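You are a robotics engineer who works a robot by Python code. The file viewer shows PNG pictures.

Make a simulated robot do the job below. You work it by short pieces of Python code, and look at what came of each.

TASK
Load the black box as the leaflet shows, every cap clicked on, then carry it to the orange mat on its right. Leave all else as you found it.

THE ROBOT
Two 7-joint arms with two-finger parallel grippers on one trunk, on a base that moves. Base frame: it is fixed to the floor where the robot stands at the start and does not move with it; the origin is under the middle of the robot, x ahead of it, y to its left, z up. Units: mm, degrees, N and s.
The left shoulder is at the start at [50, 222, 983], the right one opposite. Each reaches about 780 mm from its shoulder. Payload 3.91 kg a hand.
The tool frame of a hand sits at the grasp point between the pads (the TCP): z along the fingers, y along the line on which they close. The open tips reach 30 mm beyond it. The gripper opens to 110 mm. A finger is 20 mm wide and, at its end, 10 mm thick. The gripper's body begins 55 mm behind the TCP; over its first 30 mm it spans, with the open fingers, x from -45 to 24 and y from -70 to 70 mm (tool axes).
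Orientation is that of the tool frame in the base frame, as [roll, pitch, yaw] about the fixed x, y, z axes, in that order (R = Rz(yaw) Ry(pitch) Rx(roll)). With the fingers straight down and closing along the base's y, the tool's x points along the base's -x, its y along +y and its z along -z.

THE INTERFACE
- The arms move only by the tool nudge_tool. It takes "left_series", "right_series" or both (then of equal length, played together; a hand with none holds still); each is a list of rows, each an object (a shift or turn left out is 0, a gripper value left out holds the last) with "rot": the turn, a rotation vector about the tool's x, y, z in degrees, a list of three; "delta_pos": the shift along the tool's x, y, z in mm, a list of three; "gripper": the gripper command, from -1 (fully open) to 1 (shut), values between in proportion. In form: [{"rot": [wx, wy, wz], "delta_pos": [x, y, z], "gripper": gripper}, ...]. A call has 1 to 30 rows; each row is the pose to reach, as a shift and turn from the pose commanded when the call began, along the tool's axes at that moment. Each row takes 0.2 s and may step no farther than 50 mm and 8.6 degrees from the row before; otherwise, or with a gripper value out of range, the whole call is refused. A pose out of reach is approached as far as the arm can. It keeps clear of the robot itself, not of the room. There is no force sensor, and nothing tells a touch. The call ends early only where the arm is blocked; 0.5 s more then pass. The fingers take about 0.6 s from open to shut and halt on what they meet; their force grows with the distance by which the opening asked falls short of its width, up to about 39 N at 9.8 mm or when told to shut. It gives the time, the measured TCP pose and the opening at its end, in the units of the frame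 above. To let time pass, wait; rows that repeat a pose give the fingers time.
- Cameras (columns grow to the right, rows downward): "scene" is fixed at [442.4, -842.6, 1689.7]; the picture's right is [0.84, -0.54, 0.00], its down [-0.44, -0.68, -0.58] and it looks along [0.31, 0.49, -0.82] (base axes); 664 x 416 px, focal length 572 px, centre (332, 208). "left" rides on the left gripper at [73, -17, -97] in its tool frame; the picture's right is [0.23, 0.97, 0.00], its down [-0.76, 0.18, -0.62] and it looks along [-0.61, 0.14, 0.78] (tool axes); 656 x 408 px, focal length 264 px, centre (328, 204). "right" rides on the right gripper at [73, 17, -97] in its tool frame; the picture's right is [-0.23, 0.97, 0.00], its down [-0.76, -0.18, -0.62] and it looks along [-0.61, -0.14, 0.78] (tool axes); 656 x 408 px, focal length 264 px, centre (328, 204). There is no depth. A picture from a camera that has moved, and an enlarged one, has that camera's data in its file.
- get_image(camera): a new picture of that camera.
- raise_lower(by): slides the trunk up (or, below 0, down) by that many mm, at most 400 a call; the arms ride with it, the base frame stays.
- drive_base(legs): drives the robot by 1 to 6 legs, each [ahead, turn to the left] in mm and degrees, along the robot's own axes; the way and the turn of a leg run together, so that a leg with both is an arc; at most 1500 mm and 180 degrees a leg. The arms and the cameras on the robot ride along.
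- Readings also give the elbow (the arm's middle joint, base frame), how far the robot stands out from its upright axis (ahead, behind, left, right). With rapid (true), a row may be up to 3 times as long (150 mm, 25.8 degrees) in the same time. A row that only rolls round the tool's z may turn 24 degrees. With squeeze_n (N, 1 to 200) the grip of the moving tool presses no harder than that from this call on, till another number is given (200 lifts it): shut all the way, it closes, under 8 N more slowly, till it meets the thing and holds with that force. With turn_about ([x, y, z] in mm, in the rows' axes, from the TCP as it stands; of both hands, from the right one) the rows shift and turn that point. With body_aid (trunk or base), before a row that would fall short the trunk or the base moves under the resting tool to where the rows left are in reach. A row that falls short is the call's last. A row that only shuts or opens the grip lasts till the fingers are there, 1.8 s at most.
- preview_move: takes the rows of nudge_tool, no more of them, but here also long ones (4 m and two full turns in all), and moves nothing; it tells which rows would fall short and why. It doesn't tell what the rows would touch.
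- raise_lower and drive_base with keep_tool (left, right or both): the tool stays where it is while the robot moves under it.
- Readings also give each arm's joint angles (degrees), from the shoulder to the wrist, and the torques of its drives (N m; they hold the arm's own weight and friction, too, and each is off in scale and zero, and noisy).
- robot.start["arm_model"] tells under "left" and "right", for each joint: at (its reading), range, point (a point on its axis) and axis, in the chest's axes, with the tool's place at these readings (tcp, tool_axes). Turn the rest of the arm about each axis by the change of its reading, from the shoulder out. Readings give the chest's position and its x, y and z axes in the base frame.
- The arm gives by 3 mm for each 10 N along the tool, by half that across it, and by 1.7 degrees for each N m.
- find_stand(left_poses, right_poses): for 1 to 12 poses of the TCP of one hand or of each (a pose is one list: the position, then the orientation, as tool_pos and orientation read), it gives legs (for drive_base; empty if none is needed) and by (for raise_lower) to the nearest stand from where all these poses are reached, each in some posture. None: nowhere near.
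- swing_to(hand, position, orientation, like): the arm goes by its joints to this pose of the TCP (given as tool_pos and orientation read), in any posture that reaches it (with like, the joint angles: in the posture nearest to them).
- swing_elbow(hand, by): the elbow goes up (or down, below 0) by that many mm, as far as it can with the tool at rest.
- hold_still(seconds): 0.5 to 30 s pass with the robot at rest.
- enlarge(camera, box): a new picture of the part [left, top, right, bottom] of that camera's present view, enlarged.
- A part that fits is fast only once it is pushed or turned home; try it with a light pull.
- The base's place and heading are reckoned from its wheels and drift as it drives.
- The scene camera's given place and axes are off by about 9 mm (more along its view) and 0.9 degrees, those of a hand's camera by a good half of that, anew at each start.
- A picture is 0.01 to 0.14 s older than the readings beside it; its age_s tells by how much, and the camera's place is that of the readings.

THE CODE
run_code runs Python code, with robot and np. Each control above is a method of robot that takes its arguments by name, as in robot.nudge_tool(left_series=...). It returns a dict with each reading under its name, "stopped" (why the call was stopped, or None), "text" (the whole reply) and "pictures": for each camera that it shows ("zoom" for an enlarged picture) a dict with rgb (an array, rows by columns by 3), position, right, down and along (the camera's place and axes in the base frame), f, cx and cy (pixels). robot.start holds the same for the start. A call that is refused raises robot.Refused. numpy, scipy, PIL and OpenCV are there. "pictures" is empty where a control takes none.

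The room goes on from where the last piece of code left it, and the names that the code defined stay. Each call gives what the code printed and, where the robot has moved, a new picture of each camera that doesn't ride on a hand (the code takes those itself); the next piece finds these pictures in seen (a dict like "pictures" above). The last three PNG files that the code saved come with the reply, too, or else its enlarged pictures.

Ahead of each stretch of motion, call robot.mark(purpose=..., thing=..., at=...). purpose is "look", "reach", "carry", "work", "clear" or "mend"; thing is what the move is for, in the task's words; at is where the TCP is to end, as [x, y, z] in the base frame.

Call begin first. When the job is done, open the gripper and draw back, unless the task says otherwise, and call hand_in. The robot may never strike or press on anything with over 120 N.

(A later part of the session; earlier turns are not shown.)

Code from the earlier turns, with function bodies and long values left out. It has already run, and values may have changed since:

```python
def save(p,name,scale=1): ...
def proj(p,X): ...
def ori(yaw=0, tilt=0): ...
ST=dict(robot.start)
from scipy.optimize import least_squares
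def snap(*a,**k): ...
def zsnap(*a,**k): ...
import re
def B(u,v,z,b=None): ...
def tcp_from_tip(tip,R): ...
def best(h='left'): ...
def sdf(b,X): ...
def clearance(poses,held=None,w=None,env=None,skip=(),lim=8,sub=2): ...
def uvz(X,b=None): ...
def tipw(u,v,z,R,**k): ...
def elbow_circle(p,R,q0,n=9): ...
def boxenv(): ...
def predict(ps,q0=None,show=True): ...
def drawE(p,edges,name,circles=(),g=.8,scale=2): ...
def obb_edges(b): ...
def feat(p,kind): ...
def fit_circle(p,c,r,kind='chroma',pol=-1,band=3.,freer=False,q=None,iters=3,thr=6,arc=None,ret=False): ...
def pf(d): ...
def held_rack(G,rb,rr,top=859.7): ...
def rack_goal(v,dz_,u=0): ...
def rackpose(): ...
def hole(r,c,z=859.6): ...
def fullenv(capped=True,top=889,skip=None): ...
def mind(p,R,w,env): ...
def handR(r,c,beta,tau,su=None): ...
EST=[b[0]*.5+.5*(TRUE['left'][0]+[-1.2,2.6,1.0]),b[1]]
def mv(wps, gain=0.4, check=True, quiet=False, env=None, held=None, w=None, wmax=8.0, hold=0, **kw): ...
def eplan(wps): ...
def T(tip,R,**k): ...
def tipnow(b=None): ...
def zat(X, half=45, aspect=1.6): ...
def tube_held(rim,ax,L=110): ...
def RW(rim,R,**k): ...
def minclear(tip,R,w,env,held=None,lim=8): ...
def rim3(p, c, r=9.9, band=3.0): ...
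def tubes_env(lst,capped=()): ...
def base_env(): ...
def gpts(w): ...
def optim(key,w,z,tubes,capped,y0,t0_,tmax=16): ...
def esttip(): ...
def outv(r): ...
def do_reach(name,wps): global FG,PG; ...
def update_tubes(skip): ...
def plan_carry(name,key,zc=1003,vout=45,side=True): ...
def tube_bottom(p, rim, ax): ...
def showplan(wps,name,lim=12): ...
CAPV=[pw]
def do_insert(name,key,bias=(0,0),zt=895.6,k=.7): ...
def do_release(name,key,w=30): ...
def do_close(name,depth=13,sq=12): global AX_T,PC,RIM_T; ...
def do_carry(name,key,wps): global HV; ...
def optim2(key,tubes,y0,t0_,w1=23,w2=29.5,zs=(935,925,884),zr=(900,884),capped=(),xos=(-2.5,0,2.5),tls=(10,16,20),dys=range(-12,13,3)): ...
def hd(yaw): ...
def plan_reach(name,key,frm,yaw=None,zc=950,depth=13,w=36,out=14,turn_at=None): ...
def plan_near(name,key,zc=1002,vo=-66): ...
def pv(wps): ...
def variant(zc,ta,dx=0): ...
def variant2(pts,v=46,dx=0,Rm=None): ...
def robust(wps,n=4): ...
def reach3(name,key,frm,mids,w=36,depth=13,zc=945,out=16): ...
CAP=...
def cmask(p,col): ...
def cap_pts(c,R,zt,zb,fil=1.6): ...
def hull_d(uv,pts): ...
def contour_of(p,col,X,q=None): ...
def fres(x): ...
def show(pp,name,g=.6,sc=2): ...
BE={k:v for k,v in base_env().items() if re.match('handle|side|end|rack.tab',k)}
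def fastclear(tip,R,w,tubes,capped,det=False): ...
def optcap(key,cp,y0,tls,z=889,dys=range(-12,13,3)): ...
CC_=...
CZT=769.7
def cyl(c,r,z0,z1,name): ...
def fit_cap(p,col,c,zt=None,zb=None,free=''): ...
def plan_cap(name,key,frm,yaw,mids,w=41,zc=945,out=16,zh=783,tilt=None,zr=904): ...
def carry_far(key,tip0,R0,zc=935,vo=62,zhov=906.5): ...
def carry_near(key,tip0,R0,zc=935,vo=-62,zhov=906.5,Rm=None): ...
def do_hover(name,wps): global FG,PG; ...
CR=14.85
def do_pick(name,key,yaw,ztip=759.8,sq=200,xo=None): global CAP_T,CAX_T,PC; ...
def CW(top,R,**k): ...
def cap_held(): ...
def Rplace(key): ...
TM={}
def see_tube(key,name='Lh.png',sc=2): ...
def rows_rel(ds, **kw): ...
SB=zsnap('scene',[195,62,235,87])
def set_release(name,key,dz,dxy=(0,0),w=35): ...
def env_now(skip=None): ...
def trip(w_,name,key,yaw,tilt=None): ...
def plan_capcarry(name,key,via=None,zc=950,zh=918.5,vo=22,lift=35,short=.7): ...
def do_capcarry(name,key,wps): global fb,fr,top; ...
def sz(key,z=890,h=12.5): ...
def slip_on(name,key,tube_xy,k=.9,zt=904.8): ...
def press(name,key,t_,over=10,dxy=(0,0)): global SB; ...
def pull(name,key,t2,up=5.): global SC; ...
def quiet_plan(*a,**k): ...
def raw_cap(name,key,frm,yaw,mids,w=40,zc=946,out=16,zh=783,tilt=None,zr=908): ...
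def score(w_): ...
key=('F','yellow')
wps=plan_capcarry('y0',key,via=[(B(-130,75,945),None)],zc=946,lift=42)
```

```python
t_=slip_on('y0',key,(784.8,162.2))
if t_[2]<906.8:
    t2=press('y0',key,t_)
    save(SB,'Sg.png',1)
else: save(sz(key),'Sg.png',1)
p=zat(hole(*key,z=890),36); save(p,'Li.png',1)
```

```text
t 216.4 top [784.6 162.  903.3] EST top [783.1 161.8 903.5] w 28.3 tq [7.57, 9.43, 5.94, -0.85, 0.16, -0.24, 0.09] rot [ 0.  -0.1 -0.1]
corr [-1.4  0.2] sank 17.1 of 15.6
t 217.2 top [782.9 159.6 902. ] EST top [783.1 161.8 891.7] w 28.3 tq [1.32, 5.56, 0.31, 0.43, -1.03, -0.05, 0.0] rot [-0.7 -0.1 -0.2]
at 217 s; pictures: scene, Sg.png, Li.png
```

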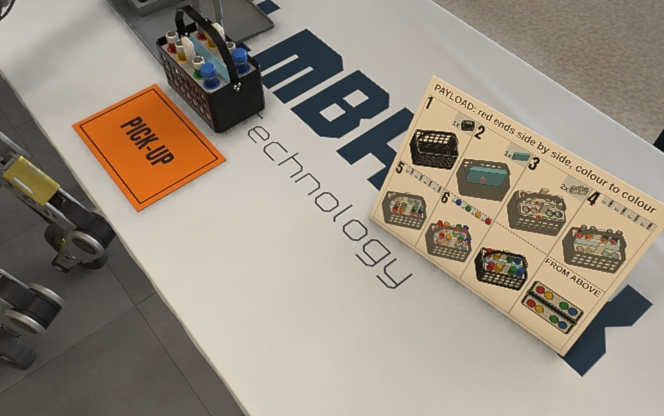

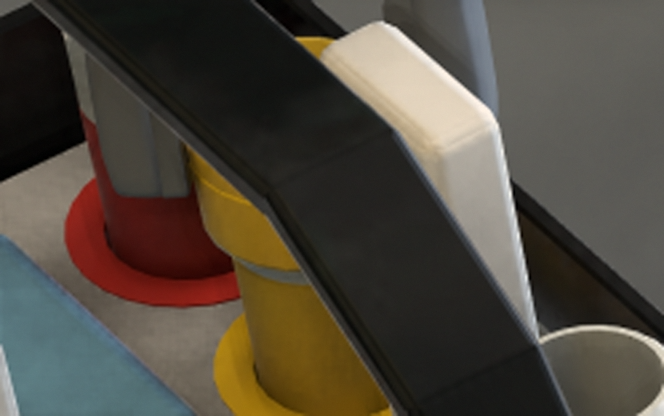

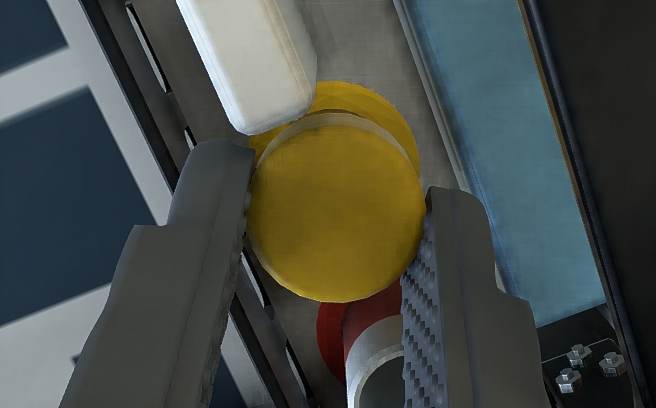

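```python
t3=pull('y0',key,t2)
```

```text
t 218.0 top [783.7 162.  907. ] EST top [783.1 161.8 907.1] w 28.3 tq [8.36, 9.24, 6.06, -0.8, 0.21, -0.19, 0.1] rot [-0.  -0.1 -0.1]
at 218 s; pictures: scene, Sg.png
```

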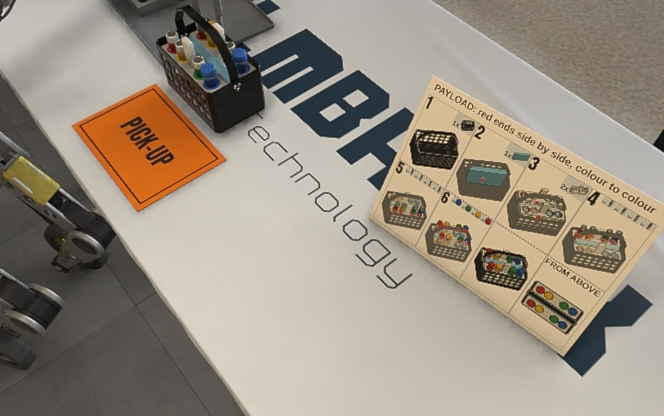

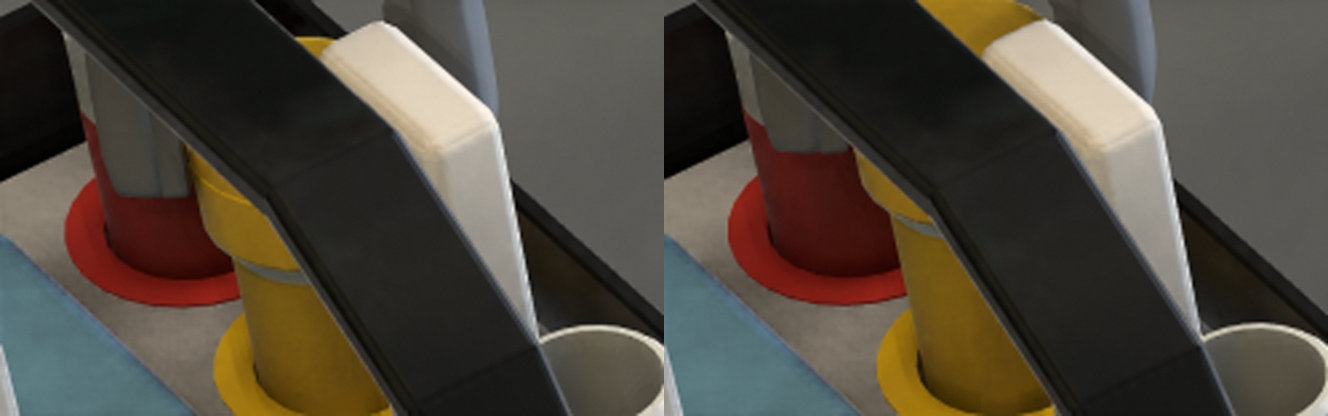

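```python
set_release('y0',key,901.5-t3[2],w=34.5)
SH=np.array(ST['chest position'])+222*np.array(ST['chest axes'][1])+50*np.array(ST['chest axes'][0]); print(SH)
for name,tl,xo in (('r0',-18,2),('y1',-19,1.5),('g0',20,0),('g1',20,0)):
    e={k:v for k,v in env_now(name).items() if re.match('c[rgby]|stand|rim',k)}; row=[]
    for yaw in range(0,225,15):
        Rg=ori(yaw,tl); tip=np.r_[CAP[name],759.5]+hd(yaw)*xo; m=minclear(tip,Rg,39,e,lim=12); wr=tip-Rg.apply([0,0,165])
        row.append(f"{yaw}:{m[0][0] if m else 12}/{np.linalg.norm(wr-SH):.0f}")
    print(name,*row)
```

```text
t 218.7 w 34.2 None tip [784.6 163.7 891. ] EST tip [784.2 163.9 891. ]
[ 387.53    344.5264 1010.7   ]
r0 0:5.9/610 15:5.6/614 30:5.7/616 45:2.8/614 60:3.8/610 75:3.3/602 90:-0.4/592 105:-1.6/579 120:-1.6/566 135:-1.6/552 150:-1.6/539 165:3.1/528 180:3.0/519 195:5.6/514 210:-0.0/512
y1 0:12/593 15:12/596 30:12/597 45:8.2/593 60:6.5/587 75:6.6/578 90:3.6/566 105:-0.5/553 120:-1.9/539 135:-1.5/525 150:1.6/512 165:7.2/501 180:12/493 195:9.8/489 210:3.4/489
g0 0:12/539 15:12/536 30:12/536 45:7.9/540 60:4.8/549 75:3.8/560 90:4.8/573 105:3.4/588 120:2.9/602 135:4.5/616 150:8.2/627 165:12/637 180:12/643 195:12/646 210:9.9/646
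g1 0:1.1/575 15:0.4/568 30:0.6/566 45:2.8/568 60:7.0/573 75:12/583 90:12/595 105:11.8/608 120:9.5/623 135:4.6/637 150:1.4/650 165:0.2/661 180:1.2/670 195:0.0/675 210:-0.3/677
at 219 s; pictures: scene
```

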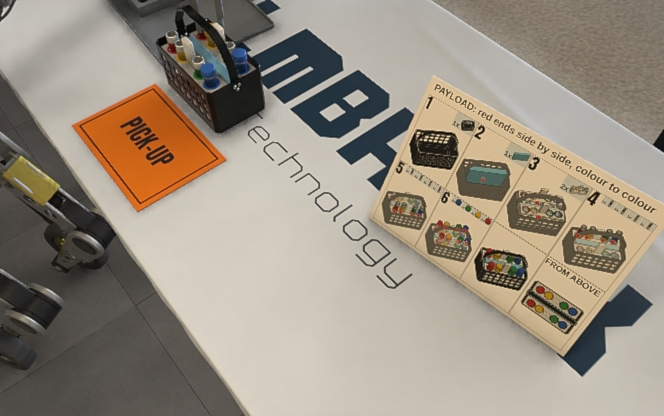

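```python
def fastclear(tip,R,w,tubes,capped,det=False):
    X=R.apply(gpts(w))+tcp_from_tip(tip,R); X=X[X[:,2]<max(975,tip[2]+10)]; out={}
    for k,o in BE.items(): out[k]=sdf(o,X).min()
    Xl=X[X[:,2]<917]
    for k in tubes if len(Xl) else []:
        c=hole(*k); d=np.linalg.norm(Xl[:,:2]-c[:2],axis=1); rr,top=(14.9,901.6) if k in capped else (12,896.5)
        a=d-rr; b_=Xl[:,2]-top; out[k]=np.where((a>0)&(b_>0),np.hypot(a,b_),np.maximum(a,b_)).min()
    if det: return [(k,round(float(v),1)) for k,v in sorted(out.items(),key=lambda kv:kv[1])[:4]]
    return min(out.values())
for cp in (0,1):
    optcap(('N','red'),cp,160,[0],z=896.5,dys=range(-24,25,4)); optcap(('N','red'),cp,160,[-6],z=896.5,dys=range(-24,25,4))
optcap(('F','red'),1,45,[0],z=896.5,dys=range(-24,25,4)); optcap(('F','red'),1,140,[0],z=896.5,dys=range(-24,45,4))
optcap(('N','yellow'),1,130,[-16,-21],z=891.5); optcap(('N','yellow'),0,130,[-16,-21],z=891.5)
optcap(('F','green'),1,126,[16,20],z=891.5); optcap(('N','green'),1,64,[16,20],z=891.5); optcap(('F','red'),1,52,[-12,-18],z=891.5)
```

```text
('N', 'red') nb open   [(2.1, 152, 0, 2), (1.7, 148, 0, 2), (0.4, 148, 0, 0), (0.6, 156, 0, 2)]
('N', 'red') nb open   [(3.2, 148, -6, 2), (2.4, 152, -6, 2), (2.3, 144, -6, 2), (1.8, 148, -6, 0)]
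('N', 'red') nb capped [(0.9, 148, 0, 2), (0.0, 144, 0, 2), (-1.1, 148, 0, 0), (-0.8, 152, 0, 2)]
('N', 'red') nb capped [(2.3, 144, -6, 2), (0.8, 144, -6, 0), (1.0, 148, -6, 2), (0.7, 140, -6, 2)]
('F', 'red') nb capped [(1.1, 45, 0, 2), (0.5, 49, 0, 2), (-0.9, 45, 0, 0), (-0.6, 41, 0, 2)]
('F', 'red') nb capped [(-0.8, 144, 0, 0), (-0.6, 140, 0, -2), (-1.1, 148, 0, 0), (-0.8, 152, 0, 2)]
('N', 'yellow') nb capped [(2.0, 133, -16, 0), (2.2, 130, -21, 0), (1.9, 127, -21, 0), (2.2, 130, -21, -2)]
('N', 'yellow') nb open   [(3.9, 130, -21, 2), (3.6, 133, -21, 2), (3.3, 136, -16, 2), (3.1, 133, -21, 0)]
('F', 'green') nb capped [(3.7, 126, 20, 0), (3.5, 129, 16, 0), (3.0, 123, 20, 0), (2.6, 132, 16, 0)]
('N', 'green') nb capped [(2.7, 64, 20, 0), (2.1, 61, 16, 0), (1.7, 58, 16, 0), (2.0, 64, 16, -2)]
('F', 'red') nb capped [(4.8, 52, -18, 2), (4.6, 55, -18, 2), (3.7, 52, -12, 2), (3.3, 55, -18, 0)]
at 219 s; pictures: none, as the robot has not moved
```

```python
key=('F','green'); CC_[key]=(126,19,0)
for mids,yaw in (([(B(-130,70,946),None)],42),([(B(-130,62,946),ori(58,-5))],42),([(B(-130,55,946),ori(55,5))],42)):
    w_=raw_cap('g0',key,('F','yellow'),yaw,mids); print(robust(w_)); trip(w_,'g0',key,yaw)
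    wz=clearance(eplan(w_),env=env_now(),lim=9,skip=[('tip','(tube|cap)Fyellow')],sub=3)
```

```text
(['ok', 'ok', 'ok', 'ok'], 'min j2', 71, 'max j6', 115, 'end', array([ -48.,   71.,   66.,   64., -124.,   88., -126.]))
42 31 max err 0.0
    [-30 102  80  98] [-20  90  81 112] [-43  84  78 114] [-45  78  75 109] [-48  73  69  97] [-49  72  64  89] [-48  71  64  85] [-48  75  72  96] [-46  83  77 105] [-48  95  76 110] [-52 108  70 112] [-57 122  60 115] [-61 135  47 115] [-65 141  43 113] [-66 139  47 111]
    elbow z 1070 1018 995 975 961 954 951 962 990 1031 1069 1094 1109 1103 1098
14 rows; near: [((5.5, 0), ('fin+', 'handle2')), ((8.4, 0), ('tip-', 'rackFtab')), ((8.6, 0), ('tip+', 'tubeFred_60')), ((8.6, 0), ('tip+', 'tubeFred_90')), ((8.8, 0), ('tip+', 'tubeFred_30'))]
(['ok', 'ok', 'ok', 'ok'], 'min j2', 74, 'max j6', 115, 'end', array([ -66.,   74.,   74.,   64., -115.,   82., -123.]))
42 31 max err 0.0
    [-30 104  81 100] [-19  92  87 114] [-61  84  85 113] [-63  78  79 106] [-66  74  70  93] [-66  74  64  84] [-66  73  64  80] [-66  76  72  91] [-65  84  77 103] [-65  94  76 111] [-60 107  70 115] [-58 121  60 115] [-61 135  47 115] [-65 141  43 113] [-66 139  47 111]
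    elbow z 1078 1028 1002 988 982 979 977 984 1000 1023 1055 1092 1109 1103 1098
14 rows; near: [((5.6, 0), ('fin+', 'handle2')), ((8.4, 0), ('tip-', 'rackFtab')), ((8.7, 0), ('tip+', 'tubeFred_60')), ((8.7, 0), ('tip+', 'tubeFred_90')), ((8.8, 0), ('tip+', 'tubeFred_30'))]
(['ok', 'ok', 'ok', 'ok'], 'min j2', 93, 'max j6', 114, 'end', array([  43.,  107.,  -70.,   64.,  -84.,   63., -120.]))
42 32 max err 0.0
    [-31 106  81  98] [-24 101  90 110] [ 30 101  92 105] [ 39 110  88  90] [ 41 112  78  78] [ 43 109  67  68] [ 43 107  64  62] [ 43 108  66  64] [ 39 105  75  81] [ 38  93  77 104] [111  80  74 115] [122  66  66 115] [122  52  53 115] [116  39  40 115] [115  40  46 111]
    elbow z 1086 1070 1063 1091 1091 1076 1064 1068 1066 1025 1031 1074 1104 1106 1100
16 rows; near: [((5.5, 0), ('fin+', 'handle2')), ((8.2, 0), ('tip+', 'tubeFred_60')), ((8.2, 0), ('tip+', 'tubeFred_90')), ((8.3, 0), ('tip-', 'rackFtab')), ((8.4, 0), ('tip+', 'tubeFred_30'))]
at 219 s; pictures: scene
```

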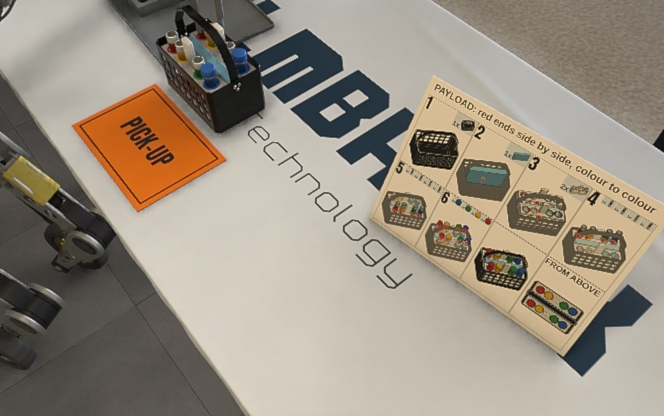

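```python
CC_[key]=(128,17,0)
wps=raw_cap('g0',key,('F','yellow'),40,[(B(-130,55,946),ori(55,5))]); print(robust(wps))
wz=clearance(eplan(wps),env=env_now(),lim=9,skip=[('tip','(tube|cap)Fyellow')],sub=3)
print('at the grasp',minclear(np.r_[CAP['g0'],759.5],ori(40,17),40,{k:v for k,v in env_now('g0').items() if k!='tray'},lim=12))
do_hover('g0',wps)
_=zsnap('scene',[125,0,285,100],'Sg.png',scale=1)
```

```text
(['ok', 'ok', 'ok', 'ok'], 'min j2', 93, 'max j6', 114, 'end', array([  44.,  106.,  -70.,   62.,  -82.,   64., -125.]))
16 rows; near: [((5.5, 0), ('fin+', 'handle2')), ((8.2, 0), ('tip+', 'tubeFred_60')), ((8.2, 0), ('tip+', 'tubeFred_90')), ((8.3, 0), ('tip-', 'rackFtab')), ((8.4, 0), ('tip+', 'tubeFred_30'))]
at the grasp [(8.9, ('tip-', 'rimE')), (11.9, ('tip+', 'cy1_0')), (11.9, ('tip+', 'cy1_30'))]
t 223.7 at [923.6 550.6 812.1] err [-0.8  1.1  0.4] [0.  0.1 0.1] w 39.9 q [  34  108  -66   62  -76   61 -125] elbow z 1077.9
tip [930.3 556.3 783.4] cap {'c': array([930.6206608 , 555.13359187, 769.7       ]), 'r': 14.85, 'h': 15.4, 'n': '59/82'} was [931.1 555.1]
{'c': array([ 930.50348308,  554.99416838, -313.68824573]), 'r': 14.61, 'h': 15.4, 'n': '69/82'}
at 224 s; pictures: scene, Lg.png, Sg.png
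```

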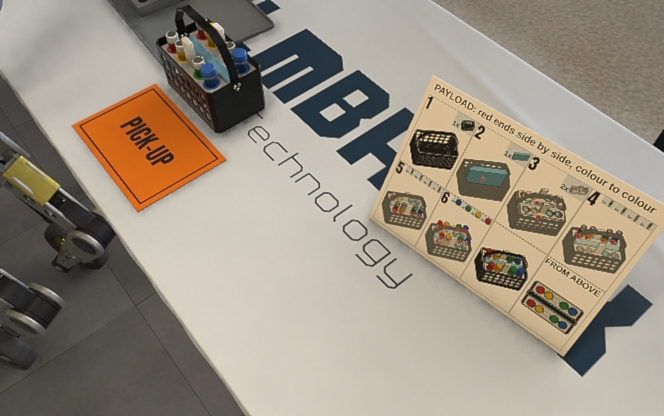

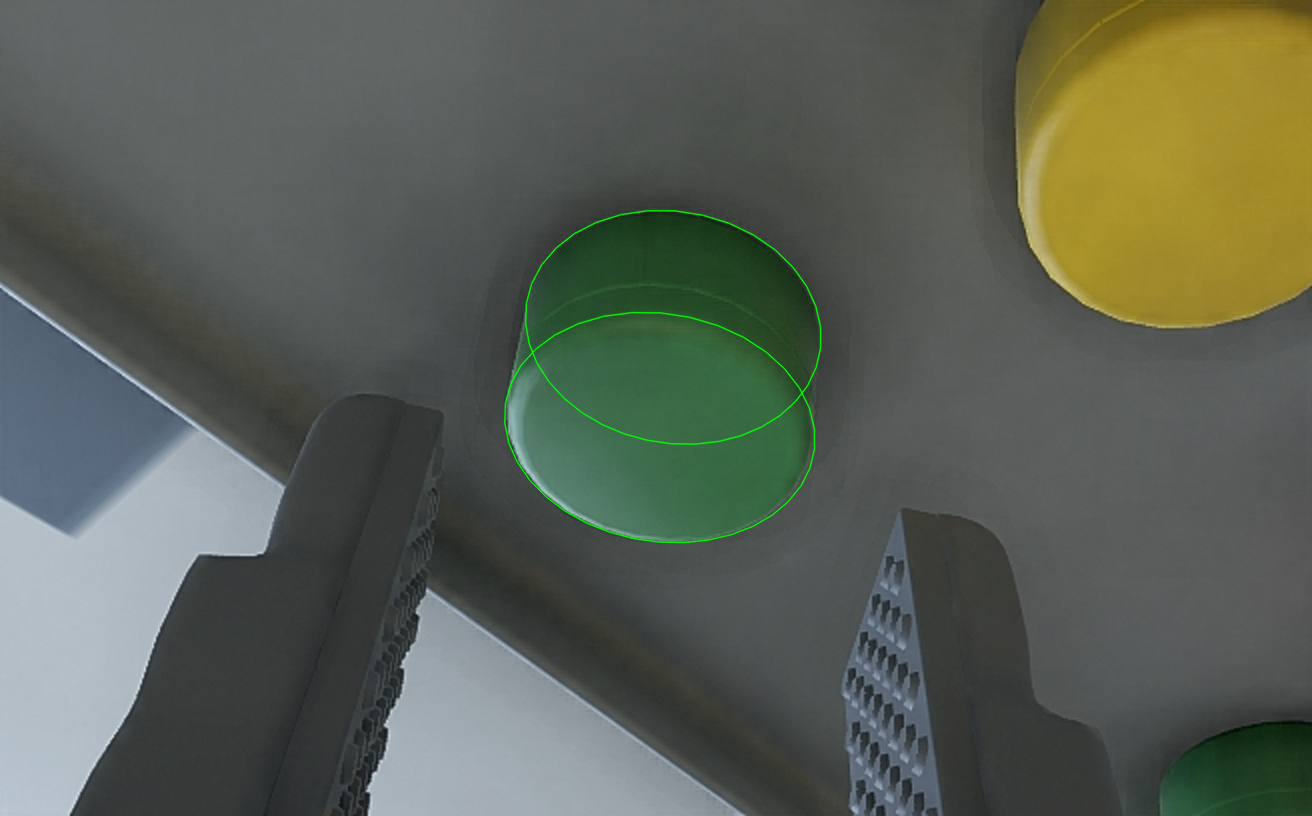

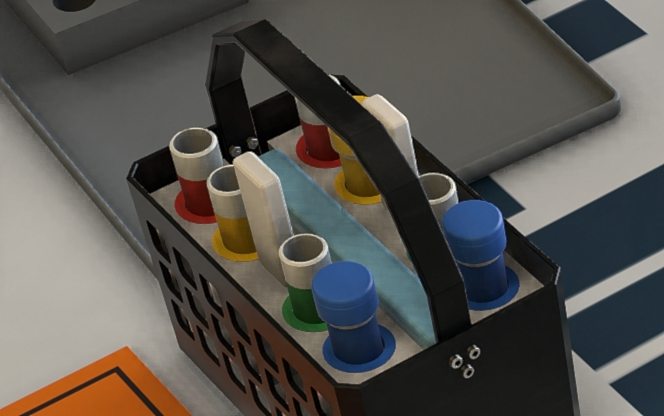

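```python
def fit_cap(p,col,c,zt=None,zb=None,free=''):
    zt=CZT if zt is None else zt; zb=zt-15.4 if zb is None else zb
    cn,q,d=contour_of(p,col,[c[0],c[1],(zt+zb)/2]); fr_='r' in free; fz='z' in free
    def un(x): return x[:2],(x[2] if fr_ else CR),(x[-1] if fz else 0)
    def f(x):
        xy,r_,dz=un(x); return (hull_d(proj(q,cap_pts(xy,r_,zt+dz,zb+dz)),cn)+.5)*d/q['f']
    x0=[c[0],c[1]]+[CR]*fr_+[0.]*fz
    so=least_squares(f,x0,loss='soft_l1',f_scale=.7); so=least_squares(f,so.x,loss='cauchy',f_scale=.2); xy,r_,dz=un(so.x)
    return dict(c=np.r_[xy,zt+dz],r=round(float(r_),2),n=f'{(np.abs(so.fun)<.35).sum()}/{len(so.fun)}')
do_pick('g0',key,40,ztip=759.7)
TM[key]=np.array([791.2,92.9,859.6])
wps=plan_capcarry('g0',key,via=[(B(-110,80,950),None)],zc=950,lift=42,vo=20)
```

```text
down: tip [929.5 554.5 758.7] cap {'c': array([930.52105334, 555.25080348, 769.7       ]), 'r': 14.85, 'n': '41/85'} in tool [-4.45 -0.05 19.89]
t 225.1 w 28.2 None shift [-0.  0.  0.] tip [929.4 554.6 758.7] cap {'c': array([930.99475655, 555.29028036, 769.7       ]), 'r': 14.85, 'n': '34/83'} CAP_T [-4.79 -0.44 19.99] EST-meas [1.6 0.  0.8]
20 rows; near: [((3.6, 17), ('held0', 'rackFtab')), ((3.6, 17), ('held45', 'rackFtab')), ((5.9, 19), ('tip-', 'rackFtab')), ((6.3, 18), ('fin+', 'handle4')), ((6.4, 18), ('fin+', 'handle3')), ((6.6, 16), ('held135', 'rackFtab')), ((7.3, 19), ('tip+', 'capFblue_120')), ((7.3, 19), ('tip+', 'capFblue_150')), ((8.0, 18), ('held90', 'rackFtab')), ((8.1, 19), ('tip+', 'capFblue_90'))]
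   own: end q [-57. 144.  34.  49. -47. 101.   1.] max err 0.0 min elbow z 1060.0 max j6 107
(['ok', 'ok', 'ok', 'ok'], 'min j2', 99, 'max j6', 107, 'end', array([-57., 144.,  34.,  49., -47., 101.,   1.]))
[-411  229  785] [-409  228  809] [-387  217  824] [-361  204  836] [-334  191  848] [-308  178  861] [-282  164  873] [-255  151  885] [-228  138  897] [-201  124  910] [-174  111  922] [-146   98  934] [-118   86  943] [-81  76 949] [-41  70 950] [  0  63 950] [ 30  54 945] [ 33  41 933] [ 33  39 923] [ 33  39 918]
at 225 s; pictures: scene, Lg.png
```

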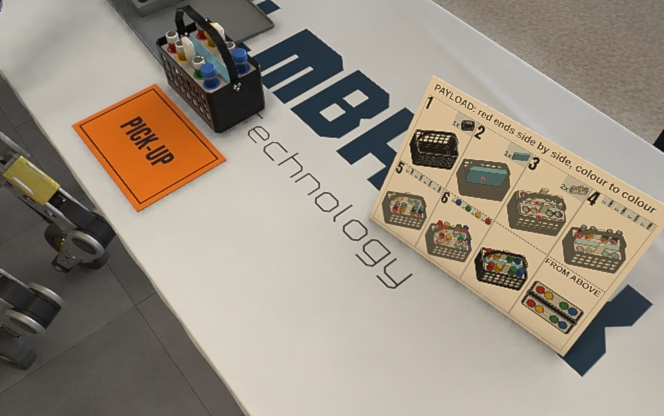

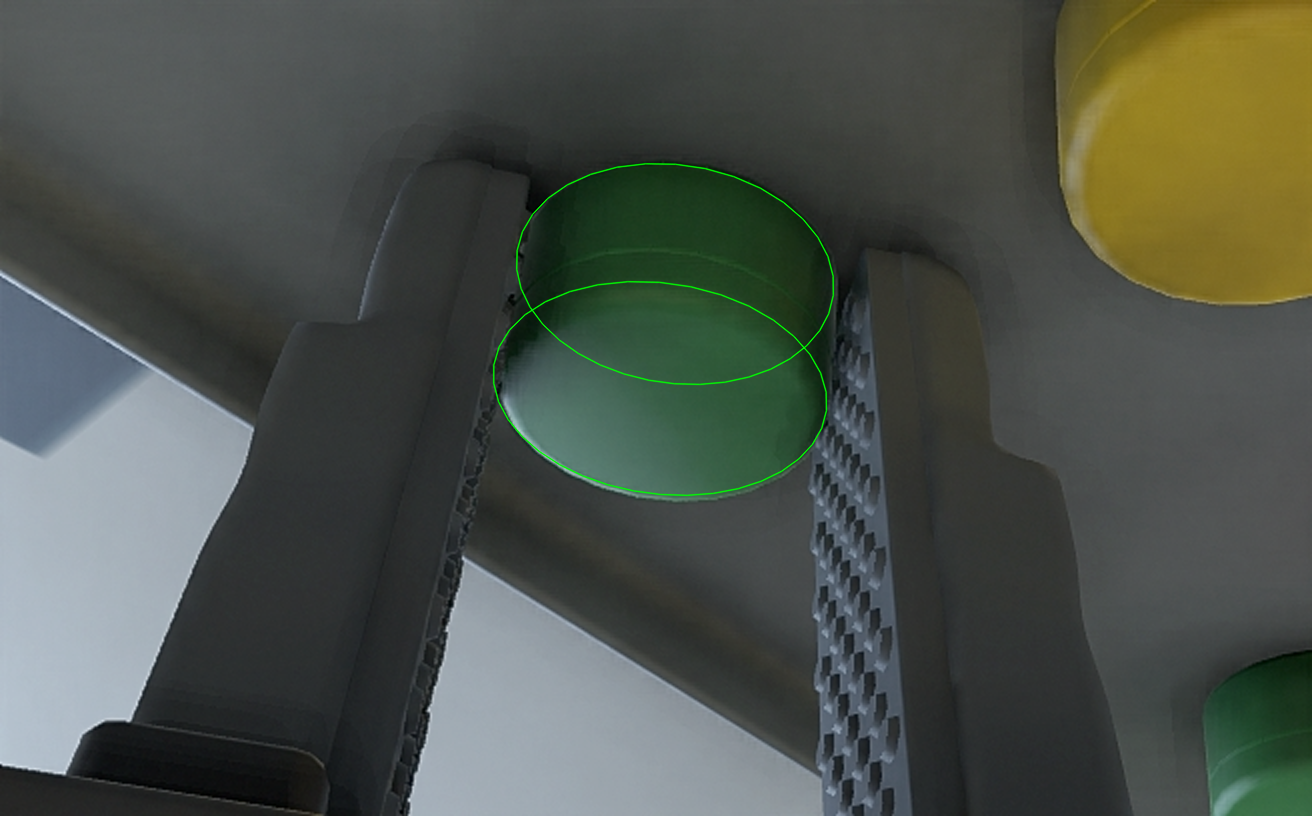

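```python
CAP_T=np.array([-4.5,-.05,19.8])
def plan_capcarry(name,key,via=None,zc=950,zh=918.5,vo=22,lift=35,short=.7,du=-2,show=True):
    H=TM.get(key,hole(*key))+outv(key[0])*short; uh=uvz(H); Rh=Rplace(key); c0=EST[0]+EST[1].apply(CAP_T); s_=1 if key[0]=='F' else -1
    w_=[CW(c0+[0,0,lift],EST[1],v=25,r=15)]
    for P,Rm in via or []: w_.append(CW(P,Rm or Rh,v=46,r=50))
    w_+=[CW(B(uh[0]+du,uh[1]+s_*vo,zc),Rh,v=42,r=12),CW([H[0],H[1],zh+14],Rh,v=17,r=6),CW([H[0],H[1],zh],Rh,v=9)]
    ps=eplan(w_); clearance(ps,cap_held(),28.5,env=env_now(name),lim=9,skip=[('held|tip','tray'),('held','tube'+key[0]+key[1])],sub=3); predict(ps); print(robust(w_))
    print(*[np.round(uvz(q[0]+q[1].apply(CAP_T))).astype(int) for q in ps])
    return w_
TM[key]=np.array([791.2,92.4,859.6])
wps=plan_capcarry('g0',key,via=[(B(-110,80,952),None)],zc=954,lift=42,vo=18,du=4)
```

```text
21 rows; near: [((5.1, 20), ('held0', 'rackFtab')), ((5.1, 20), ('held45', 'rackFtab')), ((5.8, 18), ('fin+', 'handle3')), ((5.9, 18), ('fin+', 'handle4')), ((5.9, 19), ('tip-', 'rackFtab')), ((7.2, 20), ('tip+', 'capFblue_120')), ((7.2, 20), ('tip+', 'capFblue_150')), ((8.1, 20), ('tip+', 'capFblue_90')), ((8.4, 19), ('held90', 'rackFtab'))]
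   own: end q [-57. 144.  34.  49. -47. 101.   1.] max err 0.0 min elbow z 1063.0 max j6 108
(['ok', 'ok', 'ok', 'ok'], 'min j2', 99, 'max j6', 108, 'end', array([-57., 144.,  34.,  49., -47., 101.,   1.]))
[-411  229  785] [-409  228  808] [-388  218  824] [-363  205  836] [-338  192  848] [-312  179  860] [-286  166  872] [-260  153  884] [-234  140  896] [-208  127  908] [-181  114  920] [-154  101  932] [-127   89  942] [-95  79 950] [-56  71 953] [-16  65 953] [ 23  59 954] [ 36  48 944] [ 34  39 931] [ 33  39 923] [ 33  39 918]
at 225 s; pictures: scene
```

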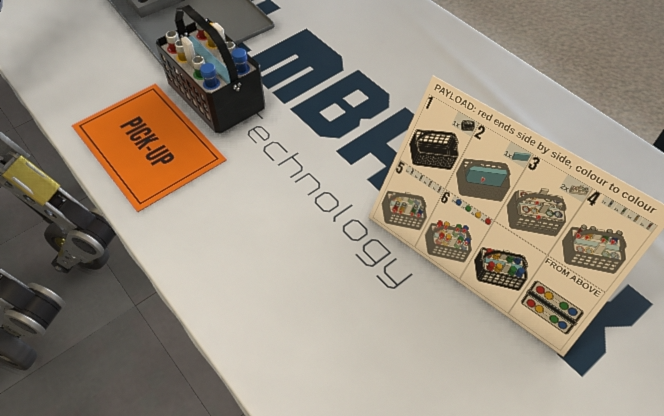

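```python
do_capcarry('g0',key,wps)
save(sz(key,900,16),'Sg.png',2)
```

```text
t 229.7 at [799.6  84.3 934.1] err [ 1.5 -0.2 -2. ] [0.1 0.1 0. ] w 28.2 q [-57 145  32  49 -46 101   0] elbow z 1130.3
cap top [793.4  92.3 916.5] ring (array([791.5,  92.7, 859.6]), 40) band (array([791.9,  93.5, 881.5]), 59) EST top [792.3  92.4 917.9]
at 230 s; pictures: scene, Lh.png, Sg.png
```

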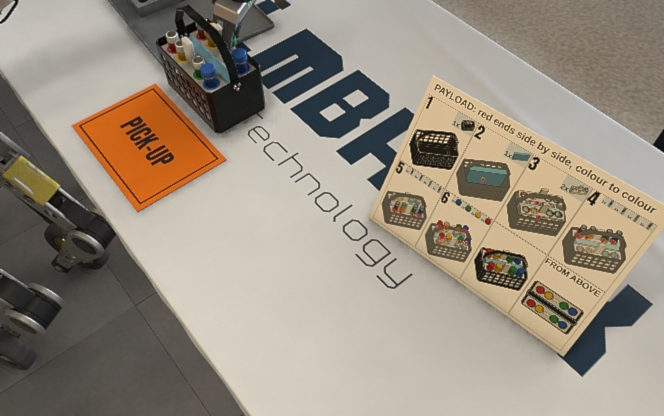

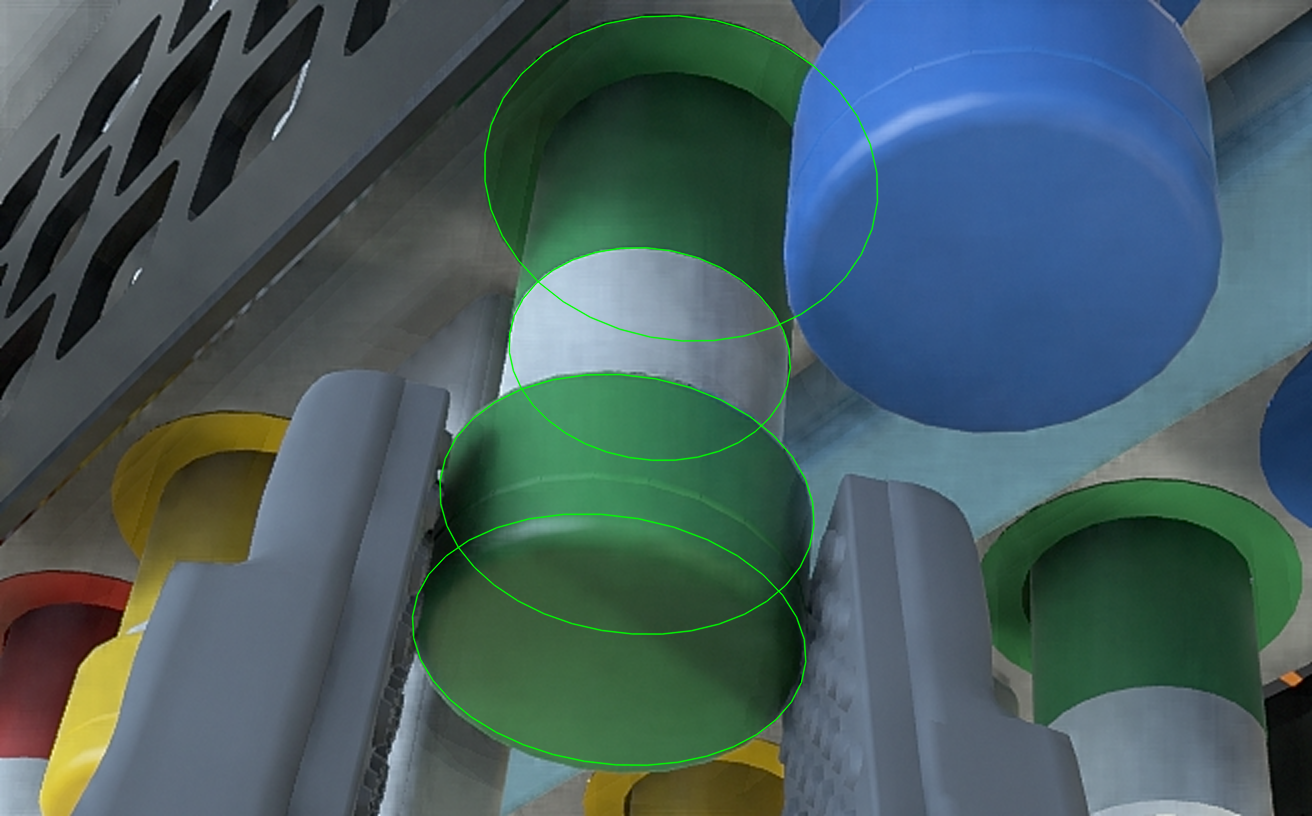

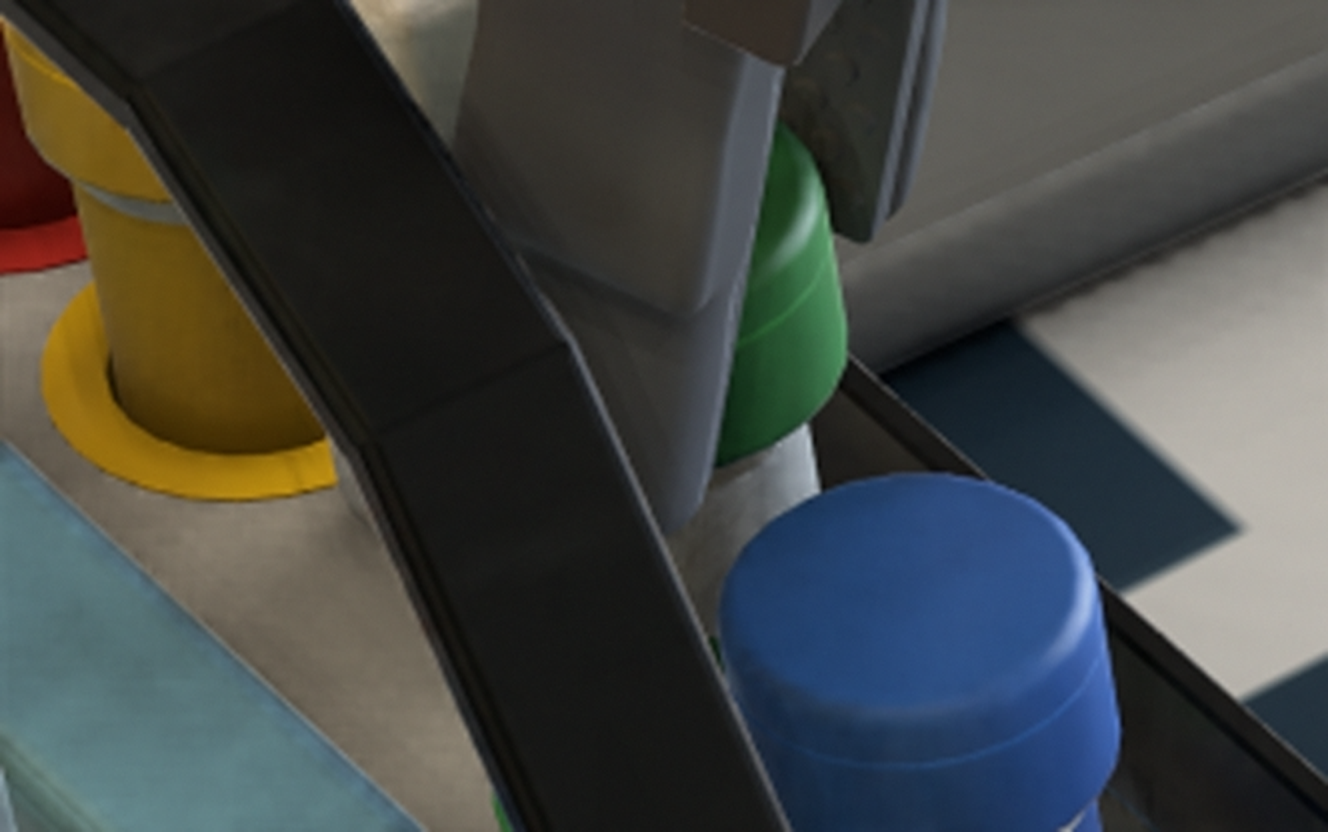

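```python
t_=slip_on('g0',key,(791.9,93.7),k=.95)
if t_[2]<906.8:
    pa=zat(hole(*key,z=890),30)
    t2=press('g0',key,t_)
    save(SB,'Sg.png',1)
else: save(sz(key),'Sg.png',1)
PB=zat(hole(*key,z=890),30); save(PB,'Li.png',1)
```

```text
t 230.6 top [791.6  93.6 906.3] EST top [790.9  93.8 906.2] w 28.2 tq [14.1, 3.78, 3.1, -3.33, -0.03, 0.12, 0.1] rot [ 0.1  0.1 -0.1]
corr [-1.4  1.4] sank 10.2 of 11.7
t 231.3 top [790.5  94.  901.6] EST top [790.9  93.8 891.4] w 28.2 tq [3.65, 2.32, 0.24, 0.8, 0.21, -0.68, 0.08] rot [-0.1 -0.3 -0.1]
at 231 s; pictures: scene, Sg.png, Li.png
```

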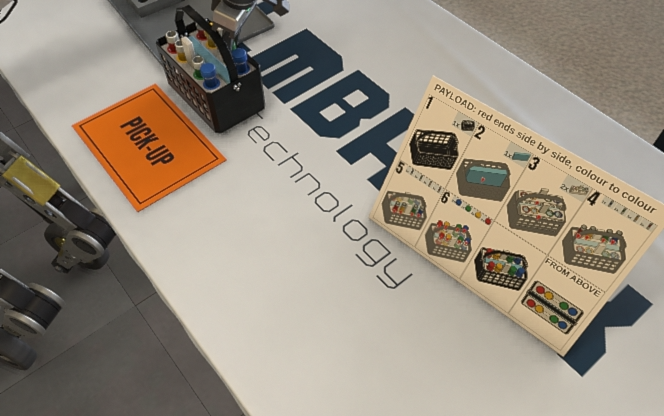

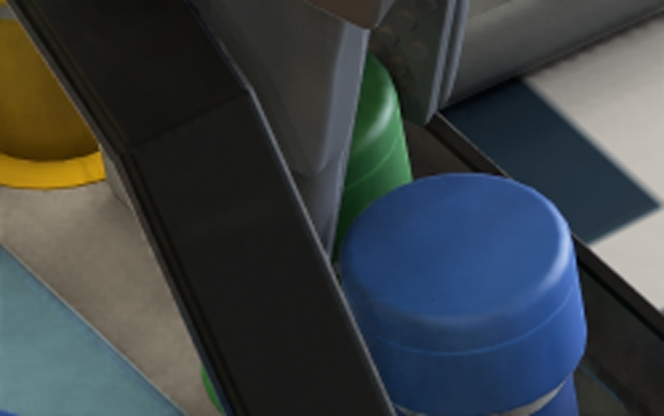

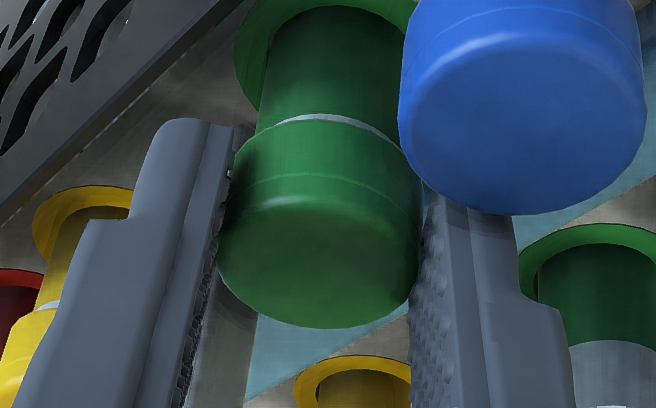

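```python
DOFF=0
t3=pull('g0',key,t2)
PCc=zat(hole(*key,z=895),30); save(dict(PB,rgb=np.concatenate([PB['rgb'],PCc['rgb'][:PB['rgb'].shape[0]]],1)),'Li.png',1)
b=best(); t=tipnow(b)-[0,0,5]; print(t,fastclear(t,b[1],34.5,[('F','blue')],[('F','blue')],True))
```

```text
t 232.1 top [790.6  95.3 906. ] EST top [790.9  93.8 906.6] w 28.2 tq [13.97, 3.88, 2.66, -2.78, -0.19, 0.31, 0.06] rot [-0.   0.1 -0.1]
[791.31189606  94.24348313 889.93738106] [('rackFtab', 4.1), (('F', 'blue'), 4.8), ('handle4', 5.5), ('handle3', 7.2)]
at 232 s; pictures: scene, Sg.png, Li.png
```

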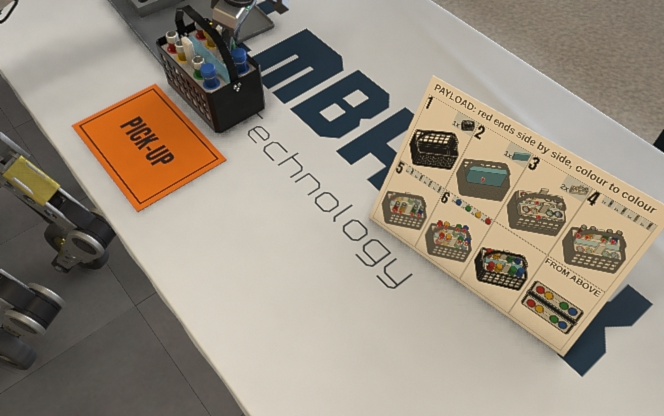

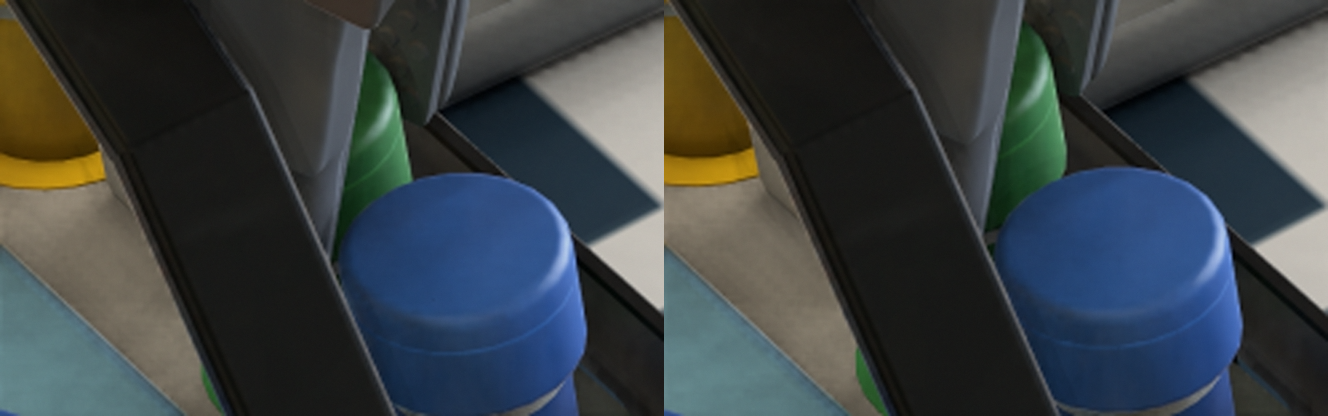

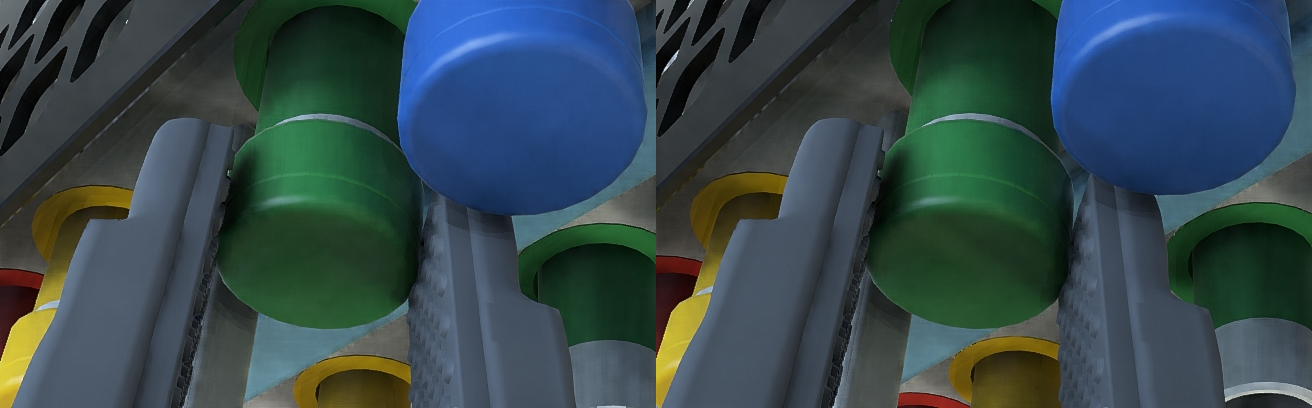

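```python
set_release('g0',key,901.3-t3[2],dxy=(.2,-.4),w=34.5)
key=('N','green'); CC_[key]=(64,20,0)
for mids,yaw in (([(B(-70,62,952),None)],62),([(B(-140,50,952),ori(110,18))],62),([(B(-140,45,952),ori(90,18))],62)):
    w_=raw_cap('g1',key,('F','green'),yaw,mids,zc=952,out=14); print(robust(w_)); trip(w_,'g1',key,yaw)
    wz=clearance(eplan(w_),env=env_now(),lim=9,skip=[('tip','(tube|cap)Fgreen')],sub=3)
print('at the grasp',minclear(np.r_[CAP['g1'],759.8],ori(62,20),39,{k:v for k,v in env_now('g1').items() if k!='tray'},lim=12))
```

```text
t 232.7 w 34.5 None tip [792.7  93.4 891.4] EST tip [791.9  92.3 890.8]
(['ok', 'ok', 'ok', 'ok'], 'min j2', 100, 'max j6', 110, 'end', array([  48.,  106.,  -81.,   48.,  -78.,   64., -118.]))
62 38 max err 0.0
    [-52 144  45 107] [-37 129  64 105] [-24 117  73 105] [  0 102  77 110] [ 32 107  76  99] [ 38 112  70  84] [ 44 111  57  72] [ 47 107  48  65] [ 48 105  47  62] [ 46 114  64  66] [ 43 122  87  71] [ 40 126 103  78] [ 37 125 114  87] [ 27 118 120  99] [ -1 119 118 102] [-22 133 107  94] [-37 145  90  92] [-41 145  87  89]
    elbow z 1149 1158 1133 1078 1084 1095 1082 1060 1051 1086 1122 1142 1148 1141 1159 1197 1202 1189
18 rows; near: [((5.3, 0), ('fin+', 'handle4')), ((6.0, 0), ('tip-', 'rackFtab')), ((6.3, 0), ('fin+', 'handle3')), ((7.1, 0), ('tip+', 'capFblue_120')), ((7.1, 0), ('tip+', 'capFblue_150')), ((8.2, 0), ('tip+', 'capFblue_90'))]
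(['ok', 'ok', 'ok', 'ok'], 'min j2', 101, 'max j6', 115, 'end', array([  50.,  106.,  -82.,   48.,  -79.,   65., -117.]))
62 38 max err 0.0
    [-51 143  47 106] [-33 129  72 105] [-13 114  84 110] [ 21 101  86 115] [ 37 111  83  98] [ 41 114  75  84] [ 46 112  59  73] [ 50 107  48  66] [ 51 104  47  62] [ 48 113  63  67] [ 46 121  86  72] [ 43 125 103  80] [ 40 123 114  90] [ 31 115 120 103] [ -3 115 119 106] [-23 131 107  96] [-38 144  90  93] [-42 144  87  90]
    elbow z 1151 1164 1129 1068 1096 1099 1082 1058 1048 1080 1115 1132 1136 1122 1142 1190 1197 1185
18 rows; near: [((5.3, 0), ('fin+', 'handle4')), ((6.0, 0), ('tip-', 'rackFtab')), ((6.3, 0), ('fin+', 'handle3')), ((7.1, 0), ('tip+', 'capFblue_120')), ((7.1, 0), ('tip+', 'capFblue_150')), ((8.3, 0), ('tip+', 'capFblue_90'))]
(['ok', 'ok', 'ok', 'ok'], 'min j2', 102, 'max j6', 115, 'end', array([  51.,  106.,  -83.,   48.,  -80.,   65., -117.]))
62 39 max err 0.0
    [-53 145  46 107] [-37 132  70 103] [-20 120  87 106] [  5 103  92 115] [ 36 109  91 103] [ 42 115  84  89] [ 45 115  70  78] [ 49 109  52  70] [ 52 106  48  64] [ 52 106  48  66] [ 48 117  75  70] [ 46 123  95  76] [ 44 124 109  85] [ 39 119 118  97] [ 19 106 121 113] [-15 123 114 101] [-31 137  99  94] [-41 144  87  92] [-43 143  87  90]
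    elbow z 1150 1167 1150 1080 1091 1103 1094 1067 1052 1054 1096 1121 1131 1126 1094 1169 1195 1188 1182
19 rows; near: [((5.3, 0), ('fin+', 'handle4')), ((6.0, 0), ('tip-', 'rackFtab')), ((6.3, 0), ('fin+', 'handle3')), ((7.1, 0), ('tip+', 'capFblue_120')), ((7.1, 0), ('tip+', 'capFblue_150')), ((8.3, 0), ('tip+', 'capFblue_90'))]
at the grasp [(7.7, ('tip+', 'rimN'))]
at 233 s; pictures: scene
```

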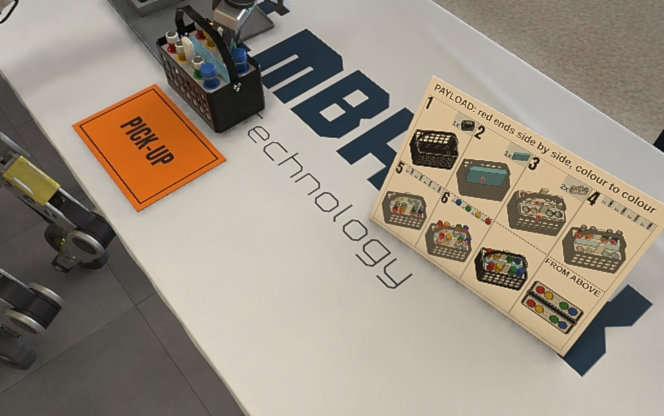

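```python
wps=raw_cap('g1',key,('F','green'),62,[(B(-70,62,952),None)],zc=952,out=14,w=39)
do_hover('g1',wps)
pw=snap('left','Lw.png',2); CAPV.append(pw)
_=zsnap('scene',[125,0,285,100],'Sg.png',scale=1)
```

```text
t 236.7 at [908.  651.3 812.3] err [-0.6 -1.   1.1] [-0.3  0.  -0.1] w 38.8 q [  39  107  -79   49  -72   62 -118] elbow z 1067.1
tip [912.8 660.3 784.1] cap {'c': array([913.24227802, 660.87156056, 769.7       ]), 'r': 14.85, 'n': '73/85'} was [913.4 661.4]
{'c': array([913.23258085, 660.84407662, 769.7       ]), 'r': 14.81, 'n': '73/85'}
at 237 s; pictures: scene, Lg.png, Lw.png, Sg.png
```

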